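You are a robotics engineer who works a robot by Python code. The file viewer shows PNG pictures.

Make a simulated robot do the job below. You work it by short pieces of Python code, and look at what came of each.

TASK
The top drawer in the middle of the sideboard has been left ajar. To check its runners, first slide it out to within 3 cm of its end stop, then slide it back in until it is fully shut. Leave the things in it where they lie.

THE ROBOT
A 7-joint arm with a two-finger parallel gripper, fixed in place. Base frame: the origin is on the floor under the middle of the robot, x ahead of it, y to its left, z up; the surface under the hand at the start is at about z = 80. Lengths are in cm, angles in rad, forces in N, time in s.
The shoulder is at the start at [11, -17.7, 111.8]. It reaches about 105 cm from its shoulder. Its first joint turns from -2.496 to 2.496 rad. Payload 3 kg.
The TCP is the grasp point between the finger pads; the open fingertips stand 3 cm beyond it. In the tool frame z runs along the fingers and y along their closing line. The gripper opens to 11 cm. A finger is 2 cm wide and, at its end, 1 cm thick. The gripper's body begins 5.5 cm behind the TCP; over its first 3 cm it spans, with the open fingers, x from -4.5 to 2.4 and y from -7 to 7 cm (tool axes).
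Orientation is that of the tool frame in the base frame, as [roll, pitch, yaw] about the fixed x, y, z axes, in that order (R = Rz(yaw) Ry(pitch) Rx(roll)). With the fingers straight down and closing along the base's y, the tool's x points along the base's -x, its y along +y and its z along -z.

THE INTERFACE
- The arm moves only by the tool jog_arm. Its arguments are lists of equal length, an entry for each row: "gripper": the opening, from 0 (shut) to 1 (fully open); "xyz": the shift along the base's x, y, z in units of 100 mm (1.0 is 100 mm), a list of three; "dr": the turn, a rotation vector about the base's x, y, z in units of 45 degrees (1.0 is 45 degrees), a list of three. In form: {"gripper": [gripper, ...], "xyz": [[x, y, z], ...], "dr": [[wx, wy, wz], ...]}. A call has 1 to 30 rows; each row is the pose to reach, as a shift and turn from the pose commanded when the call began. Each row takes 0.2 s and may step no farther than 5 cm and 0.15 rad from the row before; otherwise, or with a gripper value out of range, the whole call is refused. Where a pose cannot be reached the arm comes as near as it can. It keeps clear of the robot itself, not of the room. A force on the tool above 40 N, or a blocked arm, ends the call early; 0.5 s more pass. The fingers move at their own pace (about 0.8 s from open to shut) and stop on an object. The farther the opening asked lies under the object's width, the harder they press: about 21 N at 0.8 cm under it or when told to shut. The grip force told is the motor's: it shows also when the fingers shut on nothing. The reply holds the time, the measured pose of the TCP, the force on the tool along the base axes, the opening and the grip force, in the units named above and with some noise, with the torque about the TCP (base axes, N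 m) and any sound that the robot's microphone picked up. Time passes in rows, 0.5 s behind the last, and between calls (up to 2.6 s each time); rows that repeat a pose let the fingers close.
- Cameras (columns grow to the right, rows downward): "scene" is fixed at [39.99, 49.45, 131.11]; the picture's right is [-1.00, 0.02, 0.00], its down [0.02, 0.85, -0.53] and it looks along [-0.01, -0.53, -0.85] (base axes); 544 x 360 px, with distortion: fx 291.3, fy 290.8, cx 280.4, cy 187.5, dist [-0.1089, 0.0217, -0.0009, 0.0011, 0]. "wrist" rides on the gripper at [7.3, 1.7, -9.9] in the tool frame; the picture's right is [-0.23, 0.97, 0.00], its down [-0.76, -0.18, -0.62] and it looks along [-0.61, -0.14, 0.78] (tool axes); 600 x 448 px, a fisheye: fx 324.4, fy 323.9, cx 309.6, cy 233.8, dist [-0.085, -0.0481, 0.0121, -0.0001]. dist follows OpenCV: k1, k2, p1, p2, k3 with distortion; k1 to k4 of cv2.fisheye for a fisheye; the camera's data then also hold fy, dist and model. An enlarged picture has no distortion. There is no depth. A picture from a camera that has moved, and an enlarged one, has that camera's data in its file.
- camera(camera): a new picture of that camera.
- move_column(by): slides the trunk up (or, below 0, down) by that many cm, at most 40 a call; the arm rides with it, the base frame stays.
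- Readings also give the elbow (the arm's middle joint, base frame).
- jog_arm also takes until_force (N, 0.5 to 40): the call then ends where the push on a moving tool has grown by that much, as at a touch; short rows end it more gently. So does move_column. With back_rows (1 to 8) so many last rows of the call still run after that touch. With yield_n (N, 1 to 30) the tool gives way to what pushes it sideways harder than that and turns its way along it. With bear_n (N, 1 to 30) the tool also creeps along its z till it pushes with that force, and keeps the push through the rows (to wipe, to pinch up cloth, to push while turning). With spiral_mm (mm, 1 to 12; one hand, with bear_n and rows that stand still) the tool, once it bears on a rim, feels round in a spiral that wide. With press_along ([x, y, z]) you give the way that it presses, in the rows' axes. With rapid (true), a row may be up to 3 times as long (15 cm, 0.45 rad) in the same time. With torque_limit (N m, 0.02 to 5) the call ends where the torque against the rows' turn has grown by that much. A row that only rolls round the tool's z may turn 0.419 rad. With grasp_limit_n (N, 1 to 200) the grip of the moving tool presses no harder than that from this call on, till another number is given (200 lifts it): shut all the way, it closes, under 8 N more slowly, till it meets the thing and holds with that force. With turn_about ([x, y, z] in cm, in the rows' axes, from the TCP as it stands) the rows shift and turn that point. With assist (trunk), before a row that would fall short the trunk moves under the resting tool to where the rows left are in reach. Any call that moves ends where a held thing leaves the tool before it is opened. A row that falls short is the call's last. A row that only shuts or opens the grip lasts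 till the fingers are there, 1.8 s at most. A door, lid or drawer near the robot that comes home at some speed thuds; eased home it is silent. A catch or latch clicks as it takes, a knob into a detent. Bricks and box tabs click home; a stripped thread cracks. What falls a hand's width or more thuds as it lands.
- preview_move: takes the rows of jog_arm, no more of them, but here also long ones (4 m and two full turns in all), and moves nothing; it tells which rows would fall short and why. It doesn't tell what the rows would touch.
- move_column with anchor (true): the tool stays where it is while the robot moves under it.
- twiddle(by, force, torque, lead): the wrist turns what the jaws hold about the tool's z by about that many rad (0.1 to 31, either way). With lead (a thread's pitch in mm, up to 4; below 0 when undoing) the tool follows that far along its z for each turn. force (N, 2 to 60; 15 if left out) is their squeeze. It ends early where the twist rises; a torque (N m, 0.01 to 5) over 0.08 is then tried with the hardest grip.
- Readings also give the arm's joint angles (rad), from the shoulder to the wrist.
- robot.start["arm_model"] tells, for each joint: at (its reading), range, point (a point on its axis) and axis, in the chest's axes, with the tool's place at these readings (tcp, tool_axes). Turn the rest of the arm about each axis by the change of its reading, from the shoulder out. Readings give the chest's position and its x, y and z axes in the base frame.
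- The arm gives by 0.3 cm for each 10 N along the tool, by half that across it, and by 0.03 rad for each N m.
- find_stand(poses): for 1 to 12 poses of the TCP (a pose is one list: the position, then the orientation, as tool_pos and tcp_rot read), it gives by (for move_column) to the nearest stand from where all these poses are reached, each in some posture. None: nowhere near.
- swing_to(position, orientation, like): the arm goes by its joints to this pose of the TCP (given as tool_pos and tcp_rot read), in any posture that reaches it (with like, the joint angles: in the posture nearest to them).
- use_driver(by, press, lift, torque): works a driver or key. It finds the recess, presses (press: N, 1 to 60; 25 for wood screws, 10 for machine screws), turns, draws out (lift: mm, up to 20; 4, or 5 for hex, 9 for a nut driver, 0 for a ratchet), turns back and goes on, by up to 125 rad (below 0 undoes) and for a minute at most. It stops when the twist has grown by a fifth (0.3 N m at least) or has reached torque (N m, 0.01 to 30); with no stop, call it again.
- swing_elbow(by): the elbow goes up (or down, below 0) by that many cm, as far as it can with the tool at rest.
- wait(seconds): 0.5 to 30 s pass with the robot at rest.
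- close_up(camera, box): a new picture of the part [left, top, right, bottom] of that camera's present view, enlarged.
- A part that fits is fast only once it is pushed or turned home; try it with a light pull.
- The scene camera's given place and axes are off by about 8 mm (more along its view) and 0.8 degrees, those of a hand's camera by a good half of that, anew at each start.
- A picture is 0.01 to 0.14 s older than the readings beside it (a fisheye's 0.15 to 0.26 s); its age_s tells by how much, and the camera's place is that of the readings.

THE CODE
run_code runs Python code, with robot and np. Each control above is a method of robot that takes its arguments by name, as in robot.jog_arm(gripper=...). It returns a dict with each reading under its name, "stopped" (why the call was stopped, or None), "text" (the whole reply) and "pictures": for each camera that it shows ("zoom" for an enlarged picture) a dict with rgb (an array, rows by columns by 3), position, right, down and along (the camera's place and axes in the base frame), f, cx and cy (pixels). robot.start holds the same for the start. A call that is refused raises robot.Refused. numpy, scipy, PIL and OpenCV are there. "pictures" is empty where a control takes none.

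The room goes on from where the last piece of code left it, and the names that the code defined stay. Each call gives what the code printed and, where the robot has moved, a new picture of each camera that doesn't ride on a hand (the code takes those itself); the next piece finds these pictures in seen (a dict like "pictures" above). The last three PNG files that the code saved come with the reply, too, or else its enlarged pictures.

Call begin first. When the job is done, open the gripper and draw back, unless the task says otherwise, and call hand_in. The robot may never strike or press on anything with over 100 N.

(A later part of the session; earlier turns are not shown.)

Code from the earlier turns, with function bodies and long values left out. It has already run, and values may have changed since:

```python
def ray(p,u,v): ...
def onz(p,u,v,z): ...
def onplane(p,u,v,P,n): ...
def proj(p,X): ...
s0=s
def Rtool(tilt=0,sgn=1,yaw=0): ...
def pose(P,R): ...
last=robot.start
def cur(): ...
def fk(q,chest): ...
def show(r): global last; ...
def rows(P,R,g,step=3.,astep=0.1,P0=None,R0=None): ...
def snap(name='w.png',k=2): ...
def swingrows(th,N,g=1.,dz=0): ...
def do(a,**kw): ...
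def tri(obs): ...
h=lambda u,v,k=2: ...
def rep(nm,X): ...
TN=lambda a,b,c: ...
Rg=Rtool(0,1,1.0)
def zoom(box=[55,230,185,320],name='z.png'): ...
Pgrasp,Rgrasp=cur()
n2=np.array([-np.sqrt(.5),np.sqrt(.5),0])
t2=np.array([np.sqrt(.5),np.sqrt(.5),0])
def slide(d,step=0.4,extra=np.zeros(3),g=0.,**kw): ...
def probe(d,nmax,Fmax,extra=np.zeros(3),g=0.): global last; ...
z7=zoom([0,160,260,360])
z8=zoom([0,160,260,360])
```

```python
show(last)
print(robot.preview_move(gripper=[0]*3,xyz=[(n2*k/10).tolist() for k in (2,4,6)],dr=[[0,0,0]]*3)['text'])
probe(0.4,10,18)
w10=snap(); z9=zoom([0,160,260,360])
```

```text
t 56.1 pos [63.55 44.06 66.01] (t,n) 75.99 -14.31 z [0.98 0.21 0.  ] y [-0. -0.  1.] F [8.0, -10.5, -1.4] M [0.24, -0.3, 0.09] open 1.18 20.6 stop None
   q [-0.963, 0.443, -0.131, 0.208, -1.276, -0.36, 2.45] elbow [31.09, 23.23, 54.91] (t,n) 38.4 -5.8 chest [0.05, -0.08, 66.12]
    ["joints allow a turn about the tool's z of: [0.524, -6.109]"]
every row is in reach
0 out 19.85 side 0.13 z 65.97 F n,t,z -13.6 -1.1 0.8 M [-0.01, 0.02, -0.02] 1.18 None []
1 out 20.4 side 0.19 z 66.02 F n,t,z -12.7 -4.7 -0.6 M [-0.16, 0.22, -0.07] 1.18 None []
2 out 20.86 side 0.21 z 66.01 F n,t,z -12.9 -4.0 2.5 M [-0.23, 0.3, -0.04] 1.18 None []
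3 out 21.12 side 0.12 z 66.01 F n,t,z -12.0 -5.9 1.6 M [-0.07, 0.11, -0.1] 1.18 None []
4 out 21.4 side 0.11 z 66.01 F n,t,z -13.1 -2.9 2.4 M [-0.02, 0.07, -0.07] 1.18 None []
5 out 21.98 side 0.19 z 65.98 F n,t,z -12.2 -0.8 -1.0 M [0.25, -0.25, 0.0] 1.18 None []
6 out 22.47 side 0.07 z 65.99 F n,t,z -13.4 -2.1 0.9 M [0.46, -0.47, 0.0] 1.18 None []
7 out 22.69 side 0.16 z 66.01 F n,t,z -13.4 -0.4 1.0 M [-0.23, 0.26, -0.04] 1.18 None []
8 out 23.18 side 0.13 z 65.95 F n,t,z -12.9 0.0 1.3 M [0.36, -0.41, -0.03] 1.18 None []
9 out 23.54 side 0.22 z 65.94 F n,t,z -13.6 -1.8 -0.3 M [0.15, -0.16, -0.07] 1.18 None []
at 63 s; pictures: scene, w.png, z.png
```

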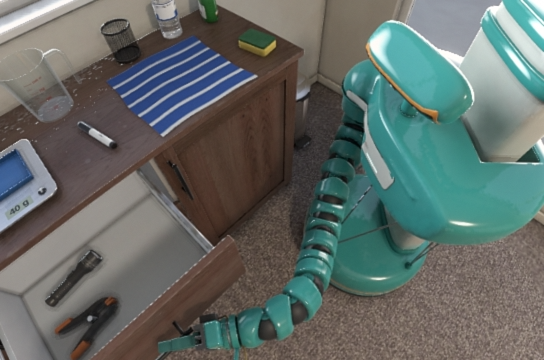

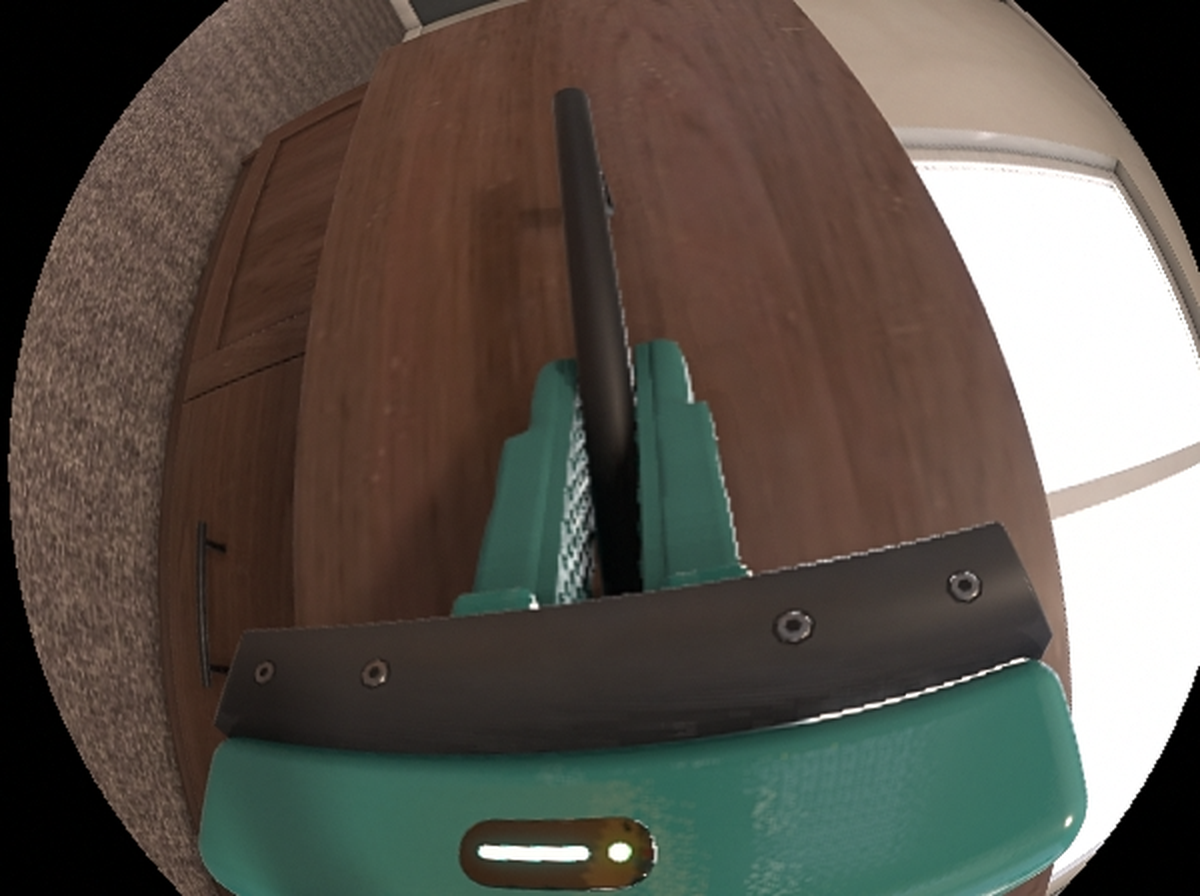

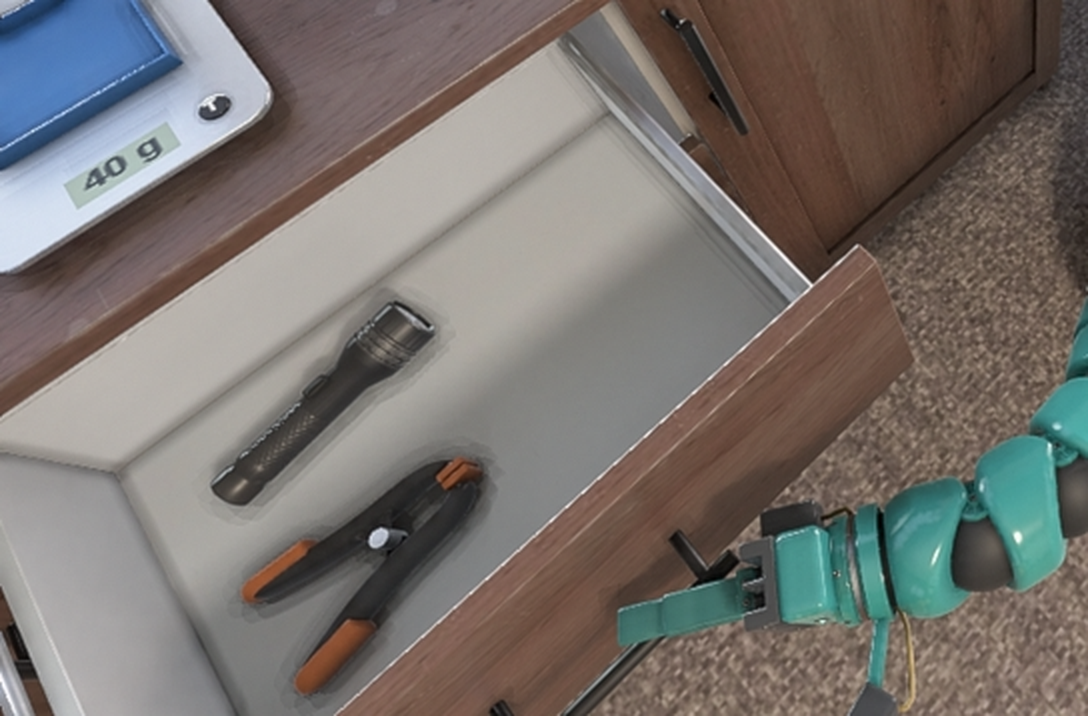

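```python
show(last)
print(robot.preview_move(gripper=[0]*4,xyz=[(n2*k/10).tolist() for k in (2,4,6,8)],dr=[[0,0,0]]*4)['text'])
probe(0.4,8,18)
w11=snap(); z10=zoom([0,160,260,360])
```

```text
t 63.2 pos [60.87 46.98 65.94] (t,n) 76.19 -10.35 z [ 0.98  0.21 -0.  ] y [0. 0. 1.] F [8.4, -10.9, -0.3] M [0.15, -0.16, -0.07] open 1.18 21.3 stop None
   q [-1.028, 0.463, -0.122, 0.176, -1.332, -0.37, 2.546] elbow [28.61, 24.4, 56.27] (t,n) 37.5 -3.2 chest [0.05, -0.07, 66.12]
    ["joints allow a turn about the tool's z of: [0.349, -6.109]"]
every row is in reach
0 out 23.95 side 0.23 z 65.88 F n,t,z -12.7 -2.4 -3.0 M [0.21, -0.25, -0.05] 1.18 None []
1 out 24.34 side 0.13 z 65.97 F n,t,z -12.5 1.3 -1.8 M [-0.19, 0.15, -0.08] 1.18 None []
2 out 24.76 side 0.13 z 66.12 F n,t,z -12.1 2.1 1.1 M [-0.31, 0.29, -0.04] 1.18 None []
3 out 25.1 side 0.17 z 65.89 F n,t,z -12.4 0.1 1.3 M [-0.36, 0.36, -0.08] 1.18 None []
4 out 25.59 side 0.12 z 66.08 F n,t,z -11.6 -0.4 2.0 M [-0.37, 0.35, -0.04] 1.18 None []
5 out 25.89 side 0.25 z 65.97 F n,t,z -11.7 0.1 1.4 M [-0.23, 0.25, -0.04] 1.18 None []
6 out 26.38 side 0.16 z 65.99 F n,t,z -12.6 0.7 2.4 M [-0.34, 0.36, -0.03] 1.18 None []
7 out 26.37 side 0.08 z 66.02 F n,t,z -18.4 -1.6 1.8 M [-0.33, 0.31, -0.06] 1.19 None []
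at 69 s; pictures: scene, w.png, z.png
```

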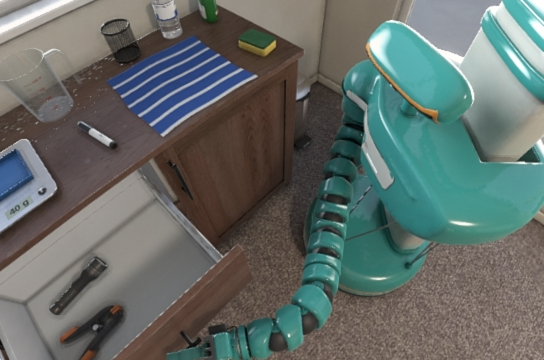

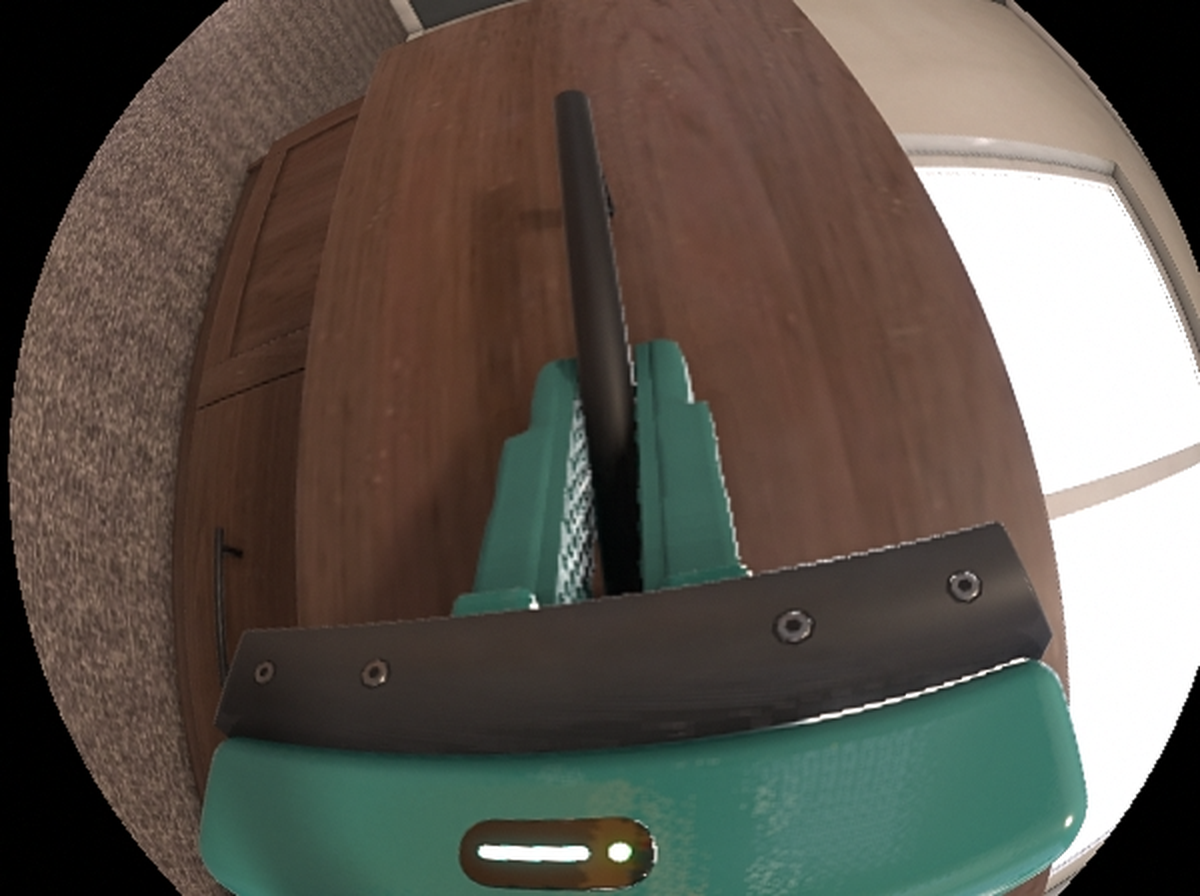

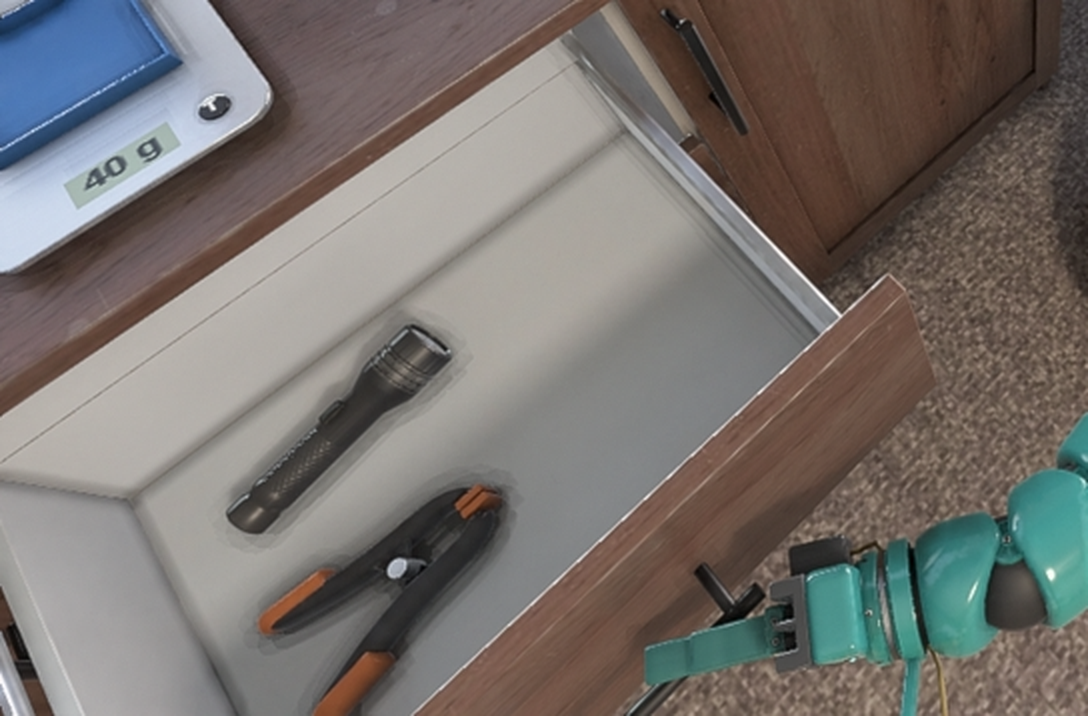

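```python
probe(0.25,2,25)
z11=zoom([0,160,260,360]); w12=snap()
probe(-0.5,2,30)
```

```text
0 out 26.64 side 0.13 z 65.98 F n,t,z -17.3 -3.1 1.3 M [0.24, -0.25, -0.1] 1.19 None []
1 out 26.76 side 0.13 z 66.02 F n,t,z -17.9 -2.8 2.3 M [0.23, -0.22, -0.08] 1.19 None []
0 out 26.79 side 0.13 z 66.02 F n,t,z -10.1 -1.2 2.3 M [0.15, -0.2, -0.08] 1.18 None []
1 out 26.8 side 0.13 z 66.02 F n,t,z -3.3 2.7 3.2 M [0.4, -0.43, -0.15] 1.18 None []
at 72 s; pictures: scene, z.png, w.png
```

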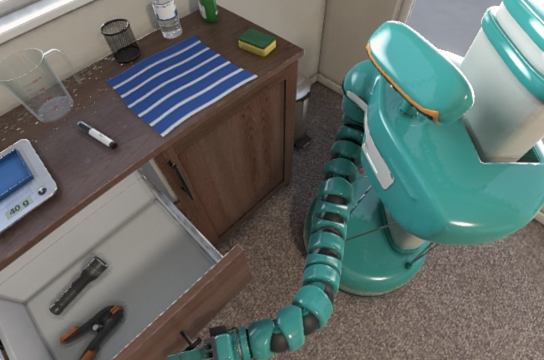

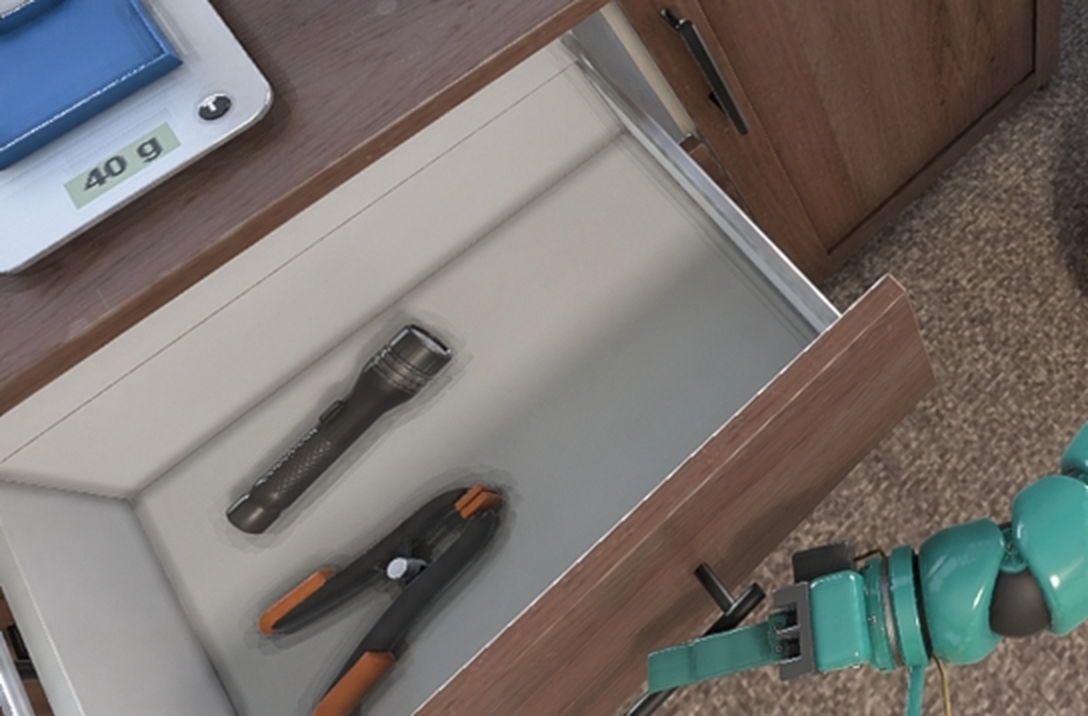

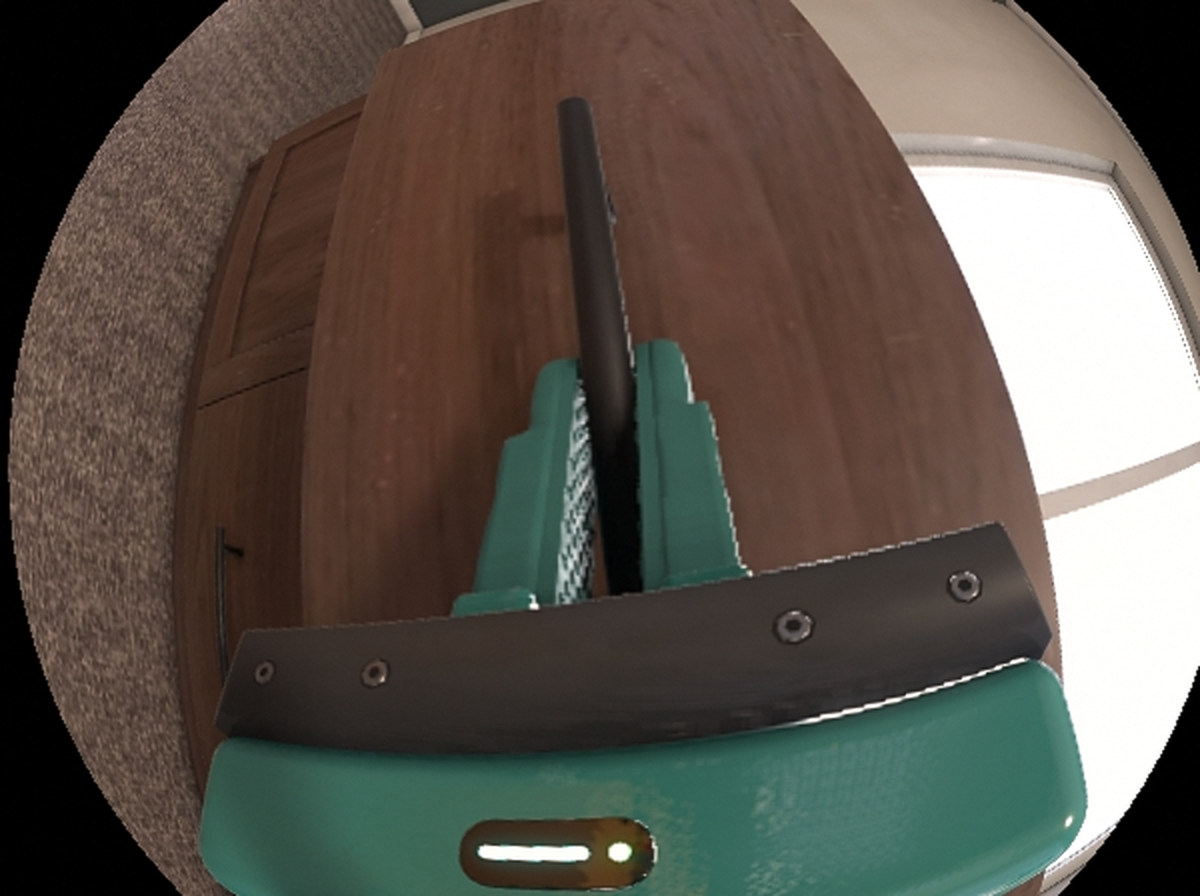

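```python
# height of the box's rear corner from its known travel between pictures
def pt(p,u,v,z): 
    X=onz(p,*h(u,v),z); return np.array([X@t2,X@n2,X[2]])
print('panel corner (z 77): start',onz(s0,*h(488,509,3),77)@n2,[pt(p,u,v,77) for p,u,v in [(z7,759,147),(z8,819,207),(z9,858,245),(z11,889,274)]])
for zf in (54,56,58,60):
    print('floor rear corner',zf,[pt(p,u,v,zf) for p,u,v in [(z8,101,436),(z9,119,472),(z11,131,498)]], 'near',pt(z11,627,131,zf))
for zt in (66,68,70,72,74):
    print('rear wall top',zt,pt(z11,575,63,zt),pt(z11,5,462,zt))
print('top edge z80',pt(z11,300,195,80),'back',onz(s0,*h(700,45,3),80)@n2,onz(s0,*h(60,318,3),80)@n2, onz(s0,*h(250,208,3),80)@n2)
z=zoom([110,150,200,215],'z.png'); z=zoom([0,255,70,350],'z2.png')
```

```text
panel corner (z 77): start -39.61339887673192 [array([ 54.37, -26.44,  77.  ]), array([ 54.4 , -20.11,  77.  ]), array([ 54.38, -16.3 ,  77.  ]), array([ 54.31, -13.45,  77.  ])]
floor rear corner 54 [array([103.55, -57.62,  54.  ]), array([103.54, -53.67,  54.  ]), array([103.58, -50.97,  54.  ])] near [ 58.34 -51.16  54.  ]
floor rear corner 56 [array([102.51, -55.95,  56.  ]), array([102.49, -52.11,  56.  ]), array([102.53, -49.48,  56.  ])] near [ 58.47 -49.66  56.  ]
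floor rear corner 58 [array([101.46, -54.28,  58.  ]), array([101.45, -50.54,  58.  ]), array([101.49, -47.98,  58.  ])] near [ 58.6  -48.16  58.  ]
floor rear corner 60 [array([100.42, -52.61,  60.  ]), array([100.4 , -48.97,  60.  ]), array([100.44, -46.48,  60.  ])] near [ 58.72 -46.66  60.  ]
rear wall top 66 [ 58.41 -51.08  66.  ] [102.32 -50.47  66.  ]
rear wall top 68 [ 58.56 -49.31  68.  ] [101.12 -48.71  68.  ]
rear wall top 70 [ 58.71 -47.53  70.  ] [ 99.92 -46.96  70.  ]
rear wall top 72 [ 58.86 -45.76  72.  ] [ 98.72 -45.2   72.  ]
rear wall top 74 [ 59.01 -43.98  74.  ] [ 97.52 -43.45  74.  ]
top edge z80 [ 76.46 -42.31  80.  ] back -76.04178729933189 -86.85988170571167 -87.58752781977739
at 72 s; pictures: z.png, z2.png
```

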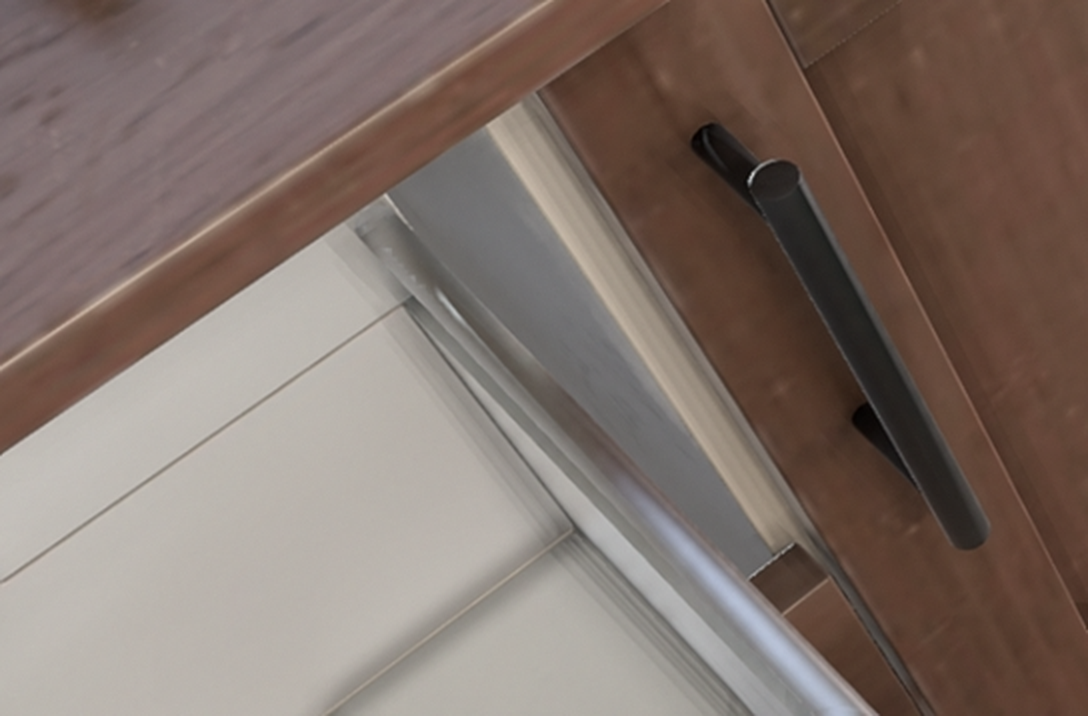

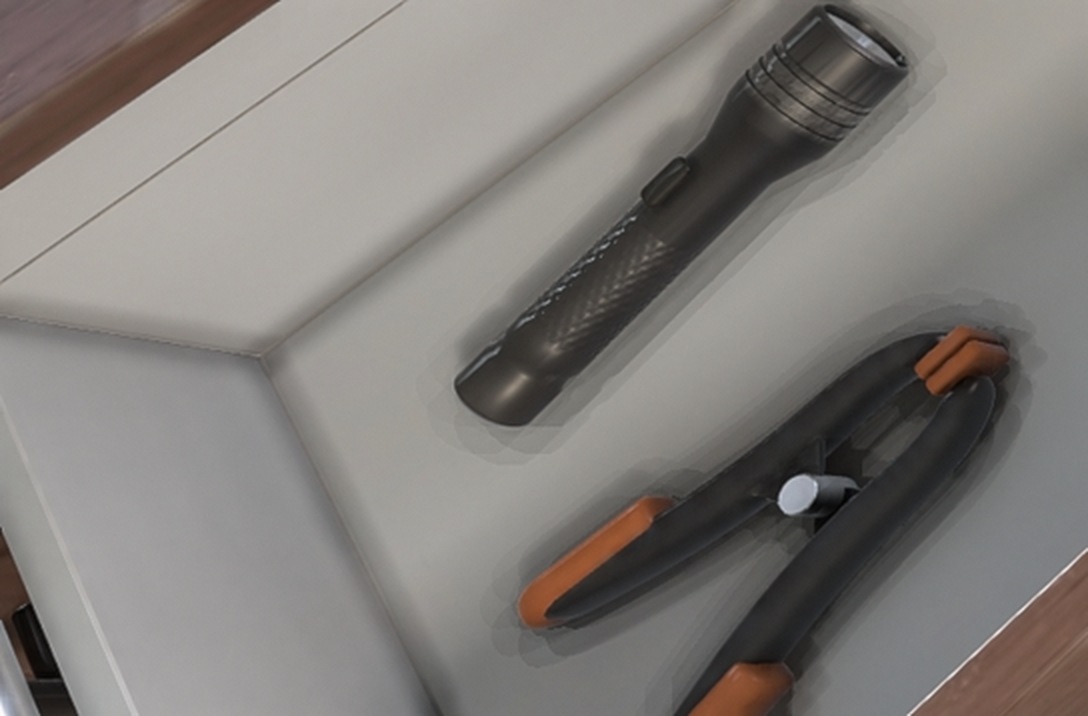

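```python
robot.wait(seconds=1.0)
r=slide(-10,step=0.4,until_force=26)
if r and not r['stopped']:
    r=slide(-9,step=0.4,until_force=26)
w13=snap(); z12=zoom([0,160,260,360])
```

```text
t 78.1 pos [64.85 42.85 66.08] (t,n) 76.04 -16.09 z [0.97 0.23 0.  ] y [-0.  0.  1.] F [-6.3, 10.7, 3.0] M [0.38, -0.47, 0.18] open 1.18 20.5 stop None
   q [-0.932, 0.431, -0.133, 0.229, -1.213, -0.349, 2.375] elbow [31.91, 22.23, 54.04] (t,n) 38.2 -7.1 chest [0.13, 0.14, 66.03]
    ["joints allow a turn about the tool's z of: [0.524, -6.109]"]
   out 17.8 side 0.11 F n,t,z 12.0 3.1 3.0
t 83.1 pos [71.2  36.5  66.04] (t,n) 75.98 -25.07 z [ 0.97  0.23 -0.  ] y [ 0. -0.  1.] F [-6.3, 10.9, 1.1] M [0.12, -0.09, 0.17] open 1.18 21.2 stop None
   q [-0.78, 0.408, -0.143, 0.267, -1.054, -0.328, 2.208] elbow [36.65, 18.19, 52.93] (t,n) 38.7 -13.3 chest [0.16, 0.12, 66.03]
    ["joints allow a turn about the tool's z of: [0.698, -5.934]"]
   out 8.82 side 0.11 F n,t,z 12.2 3.3 1.1
at 83 s; pictures: scene, w.png, z.png
```

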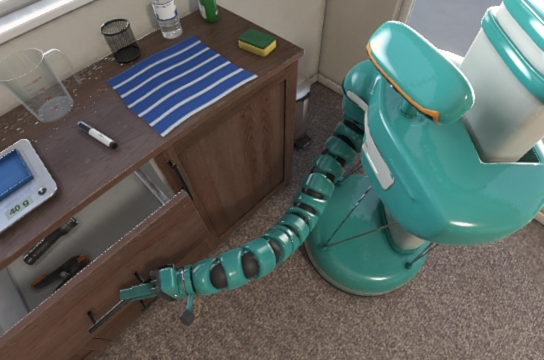

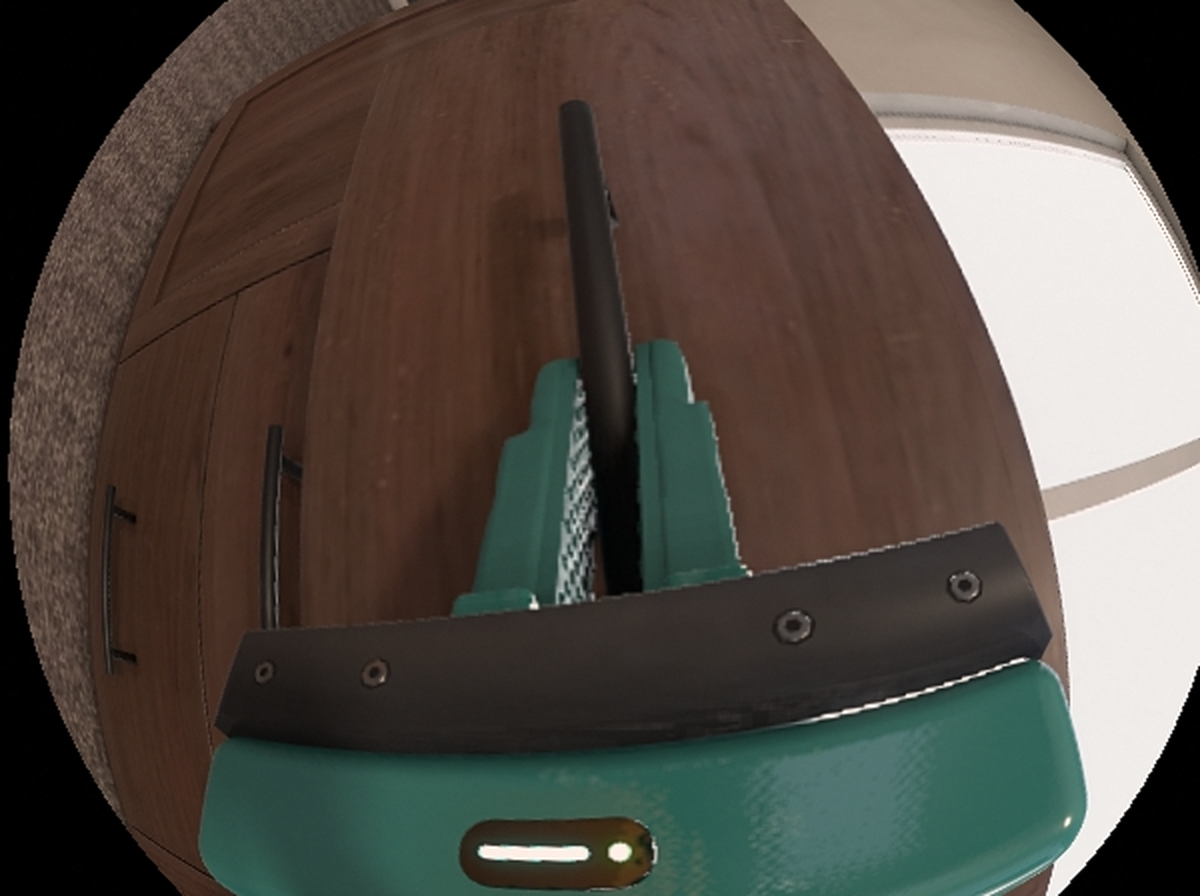

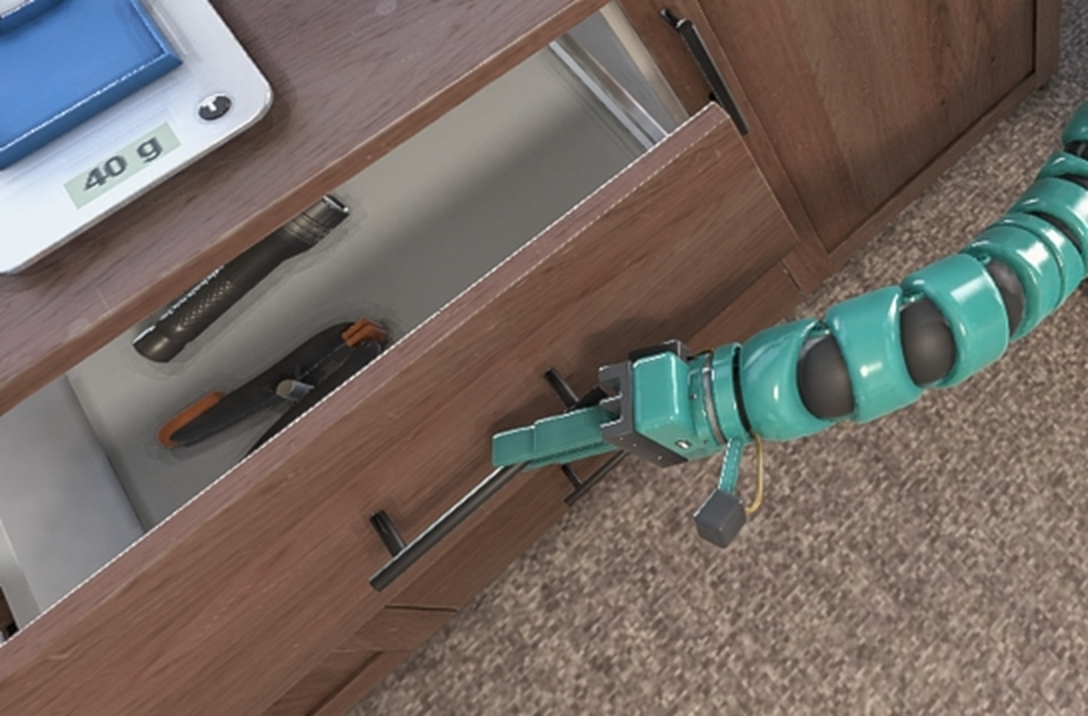

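```python
r=slide(-11,step=0.4,until_force=24)
w14=snap(); z13=zoom([0,130,260,330])
```

```text
t 89.2 pos [79.04 28.77 65.98] (t,n) 75.98 -36.08 z [ 0.97  0.23 -0.  ] y [0. 0. 1.] F [-10.8, 6.8, 0.9] M [0.38, -0.36, 0.0] open 1.18 21.0 stop None
   q [-0.592, 0.403, -0.147, 0.276, -0.855, -0.298, 2.07] elbow [42.76, 12.4, 52.64] (t,n) 38.9 -21.7 chest [0.15, 0.09, 66.04]
    ["joints allow a turn about the tool's z of: [0.873, -5.934]"]
   out -2.18 side 0.19 F n,t,z 12.4 -2.8 0.9
at 89 s; pictures: scene, w.png, z.png
```

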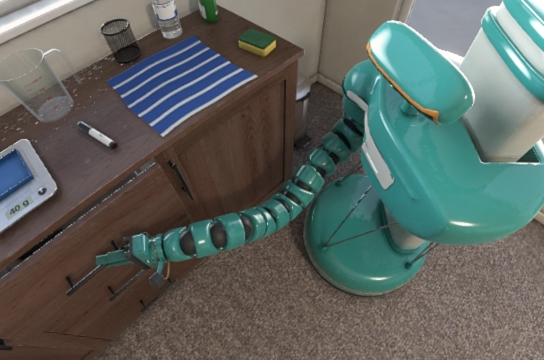

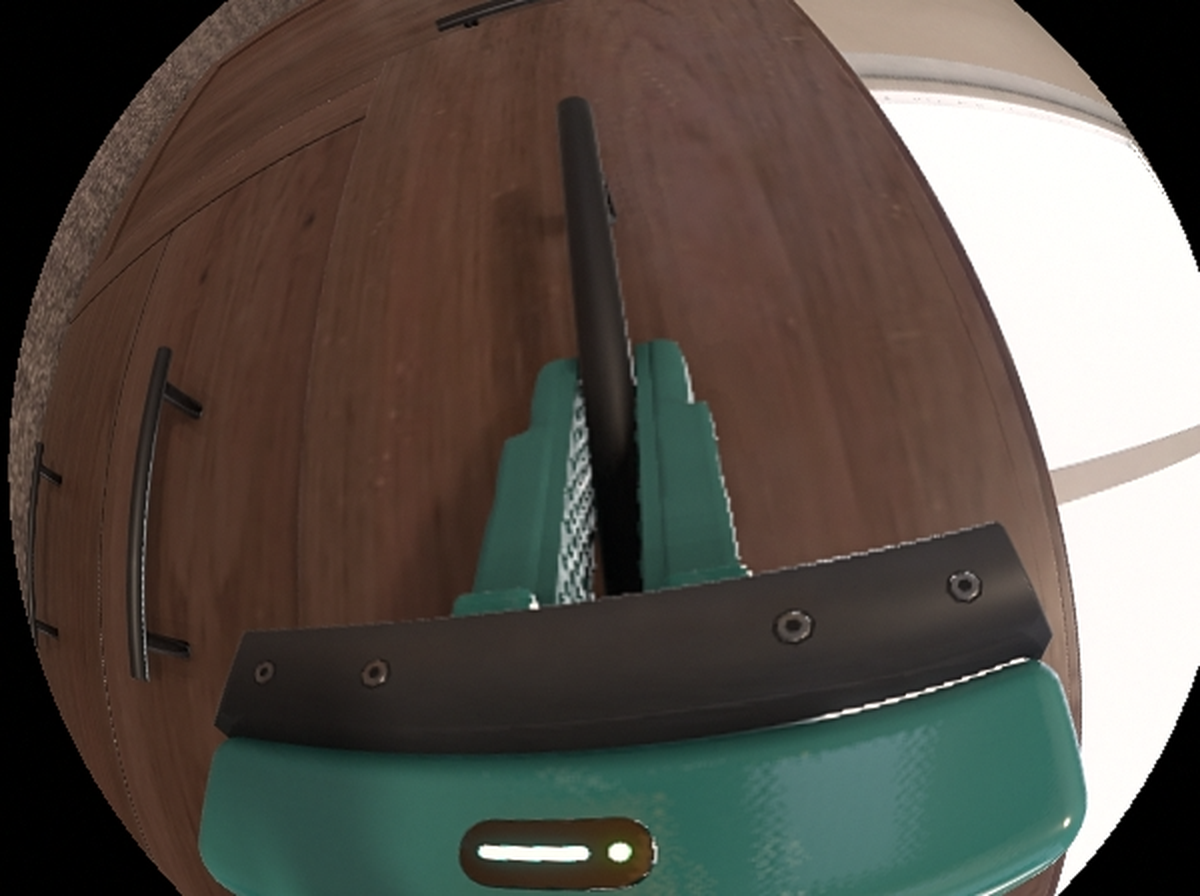

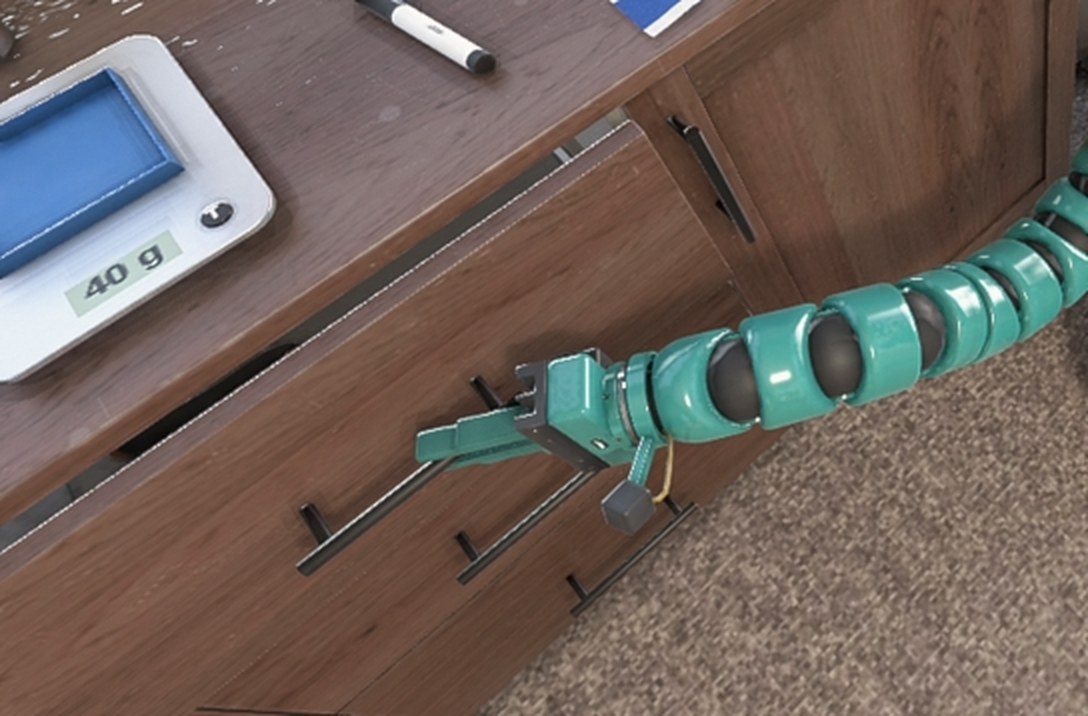

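```python
probe(-0.3,18,16.5)
print(last['text'])
w15=snap(); z14=zoom([0,130,260,330])
```

```text
0 out -2.5 side 0.12 z 65.93 F n,t,z 12.5 1.1 0.9 M [-0.22, 0.22, 0.11] 1.18 None []
1 out -2.82 side 0.06 z 65.98 F n,t,z 12.7 0.1 1.5 M [-0.39, 0.37, 0.11] 1.18 None []
2 out -3.09 side 0.11 z 65.85 F n,t,z 13.1 -4.9 -1.7 M [0.29, -0.3, 0.01] 1.18 None []
3 out -3.35 side 0.14 z 66.01 F n,t,z 12.4 -2.5 0.7 M [0.38, -0.38, 0.04] 1.18 None []
4 out -3.71 side 0.11 z 66.04 F n,t,z 12.0 0.2 1.8 M [-0.24, 0.18, 0.04] 1.18 None []
5 out -4.01 side -0.01 z 66.07 F n,t,z 12.9 -1.1 -1.0 M [0.43, -0.44, 0.0] 1.18 None []
6 out -4.29 side 0.18 z 66.08 F n,t,z 12.2 -0.5 -0.6 M [0.41, -0.36, 0.0] 1.18 None []
7 out -4.68 side 0.21 z 65.91 F n,t,z 12.5 0.4 0.6 M [-0.21, 0.23, 0.03] 1.18 None []
8 out -4.94 side 0.16 z 65.99 F n,t,z 12.0 -0.1 -2.4 M [0.08, -0.08, -0.01] 1.18 None []
9 out -5.25 side 0.1 z 66.08 F n,t,z 11.5 -0.6 0.0 M [-0.29, 0.29, 0.09] 1.18 None []
10 out -5.62 side 0.18 z 66.12 F n,t,z 12.1 -0.8 -0.7 M [-0.05, 0.07, 0.06] 1.18 None []
11 out -5.92 side 0.06 z 66.01 F n,t,z 11.5 0.4 1.3 M [0.28, -0.31, 0.06] 1.18 None []
12 out -6.09 side 0.04 z 65.96 F n,t,z 10.7 -4.0 0.7 M [0.27, -0.3, 0.04] 1.18 None []
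13 out -6.37 side 0.05 z 66.0 F n,t,z 12.2 -2.5 -1.3 M [-0.1, 0.07, 0.02] 1.18 None ['heard: click']
14 out -6.63 side 0.1 z 66.04 F n,t,z 15.6 -1.6 -2.1 M [0.26, -0.22, 0.03] 1.18 None []
15 out -6.65 side 0.11 z 66.04 F n,t,z 18.0 -0.1 -0.4 M [-0.35, 0.35, 0.07] 1.19 None []
clock: 100.3
tool_pos: [82.14, 25.55, 66.04]
tcp_rot: [1.57, -0.003, 1.805]
contact_force: [-12.8, 12.6, -0.4]
moment: [-0.35, 0.35, 0.07]
opening: 1.19
finger_force: 21.5
joint angles: [-0.515, 0.407, -0.145, 0.271, -0.768, -0.284, 2.025]
elbow: [45.25, 10.06, 52.91]
joints allow a turn about the tool's z of: [0.873, -6.109]
trunk travel left (down, up): [-5.2, 83.8]
chest position: [0.16, 0.11, 66.03]
chest axes: [[1.0, 0.0003, -0.0011], [-0.0003, 1.0, -0.0009], [0.0011, 0.0009, 1.0]]
at 100 s; pictures: scene, w.png, z.png
```

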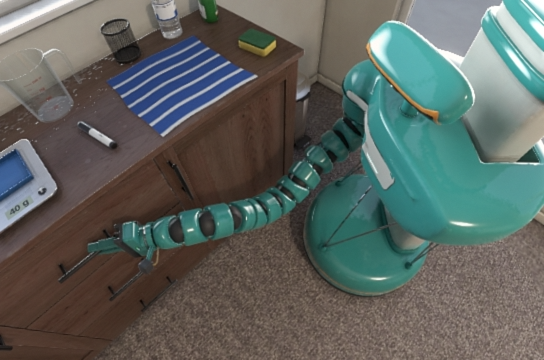

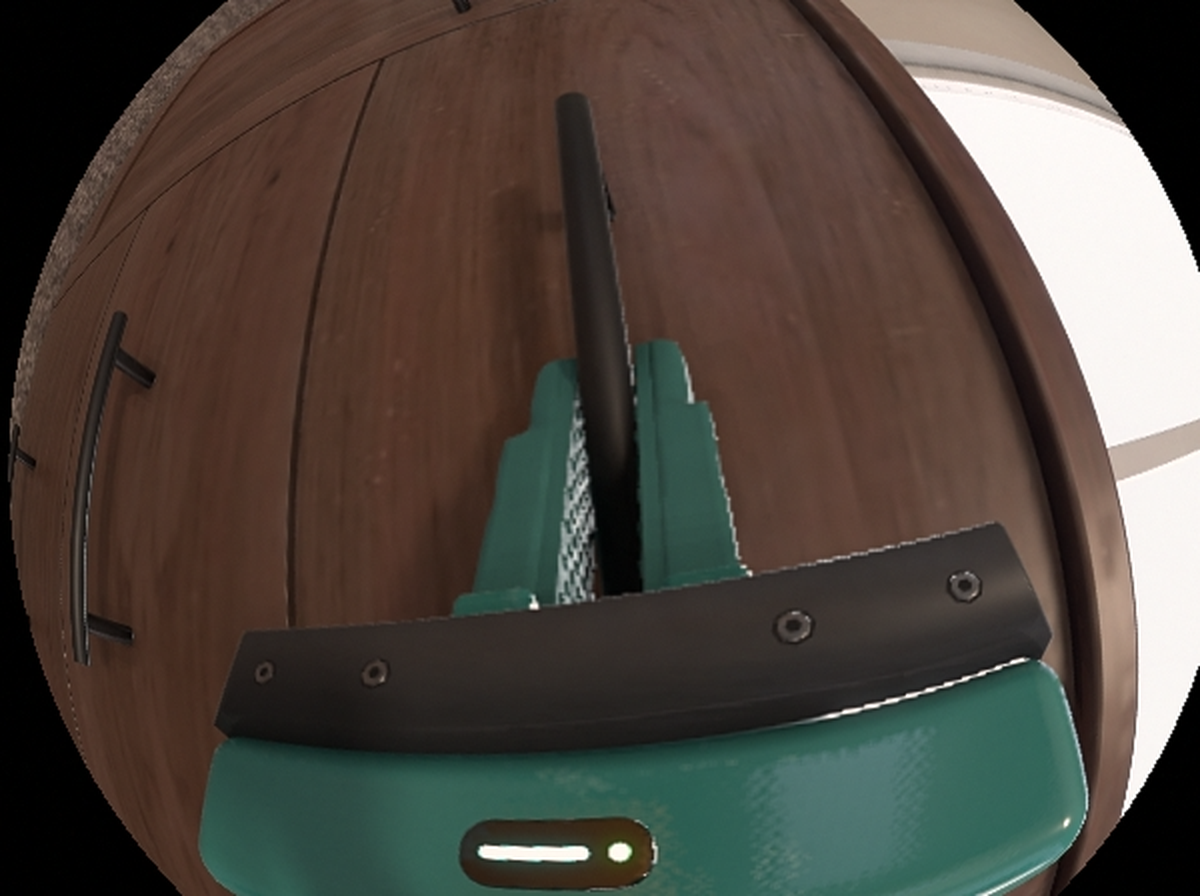

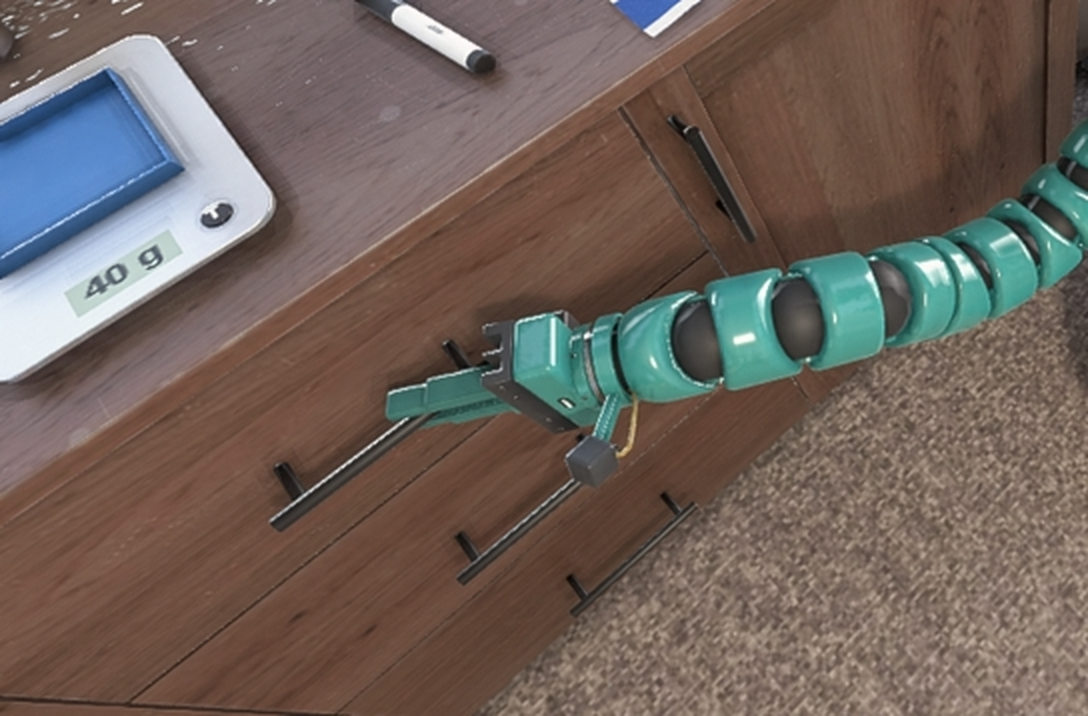

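```python
probe(0.4,2,30)
show(robot.jog_arm(gripper=[0.2,0.3,0.45,0.45,0.45,0.45],xyz=[[0,0,0]]*6,dr=[[0,0,0]]*6))
P,R=cur()
do(rows(P+n2*14-t2*2,Rg,0.45,step=0.7),until_force=6)
show(robot.jog_arm(gripper=[1,1,1],xyz=[[0,0,0]]*3,dr=[[0,0,0]]*3))
w16=snap(); z15=zoom([0,130,260,330]); z16=zoom([125,145,215,255],'z2.png')
```

```text
0 out -6.66 side 0.16 z 65.92 F n,t,z 13.6 -0.4 1.8 M [-0.32, 0.37, 0.11] 1.19 None []
1 out -6.66 side 0.16 z 65.92 F n,t,z 5.2 4.5 2.2 M [-0.31, 0.36, 0.13] 1.18 None []
t 105.3 pos [82.08 25.62 66.08] (t,n) 75.87 -40.45 z [0.98 0.22 0.  ] y [-0. -0.  1.] F [0.5, -0.5, 0.2] M [-0.03, -0.01, 0.04] open 5.01 0.0 stop None
   q [-0.527, 0.408, -0.138, 0.269, -0.787, -0.284, 2.046] elbow [45.35, 10.25, 52.77] (t,n) 39.1 -25.1 chest [0.22, 0.05, 66.03]
    ['mean force: [0.15, -0.15, 0.02]', "joints allow a turn about the tool's z of: [0.873, -6.109]"]
t 111.3 pos [70.99 33.72 65.83] (t,n) 73.86 -26.87 z [ 0.97  0.22 -0.01] y [0.01 0.01 1.  ] F [-0.7, -0.1, -0.4] M [0.02, 0.02, 0.0] open 5.01 0.1 stop None
   q [-0.768, 0.387, -0.147, 0.307, -1.007, -0.342, 2.094] elbow [36.45, 16.92, 51.94] (t,n) 37.6 -14.1 chest [0.19, 0.07, 66.03]
    ["joints allow a turn about the tool's z of: [0.873, -5.585]"]
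t 112.9 pos [70.99 33.73 65.83] (t,n) 73.86 -26.86 z [ 0.97  0.22 -0.  ] y [0.   0.01 1.  ] F [0.3, 0.2, -0.1] M [-0.04, -0.03, -0.02] open 10.96 0.1 stop None
   q [-0.77, 0.386, -0.145, 0.307, -1.009, -0.339, 2.096] elbow [36.48, 17.22, 51.77] (t,n) 37.9 -13.9 chest [0.19, 0.07, 66.03]
    ['mean force: [0.13, -0.08, -0.03]', "joints allow a turn about the tool's z of: [0.873, -5.585]"]
at 113 s; pictures: scene, w.png, z.png, z2.png
```

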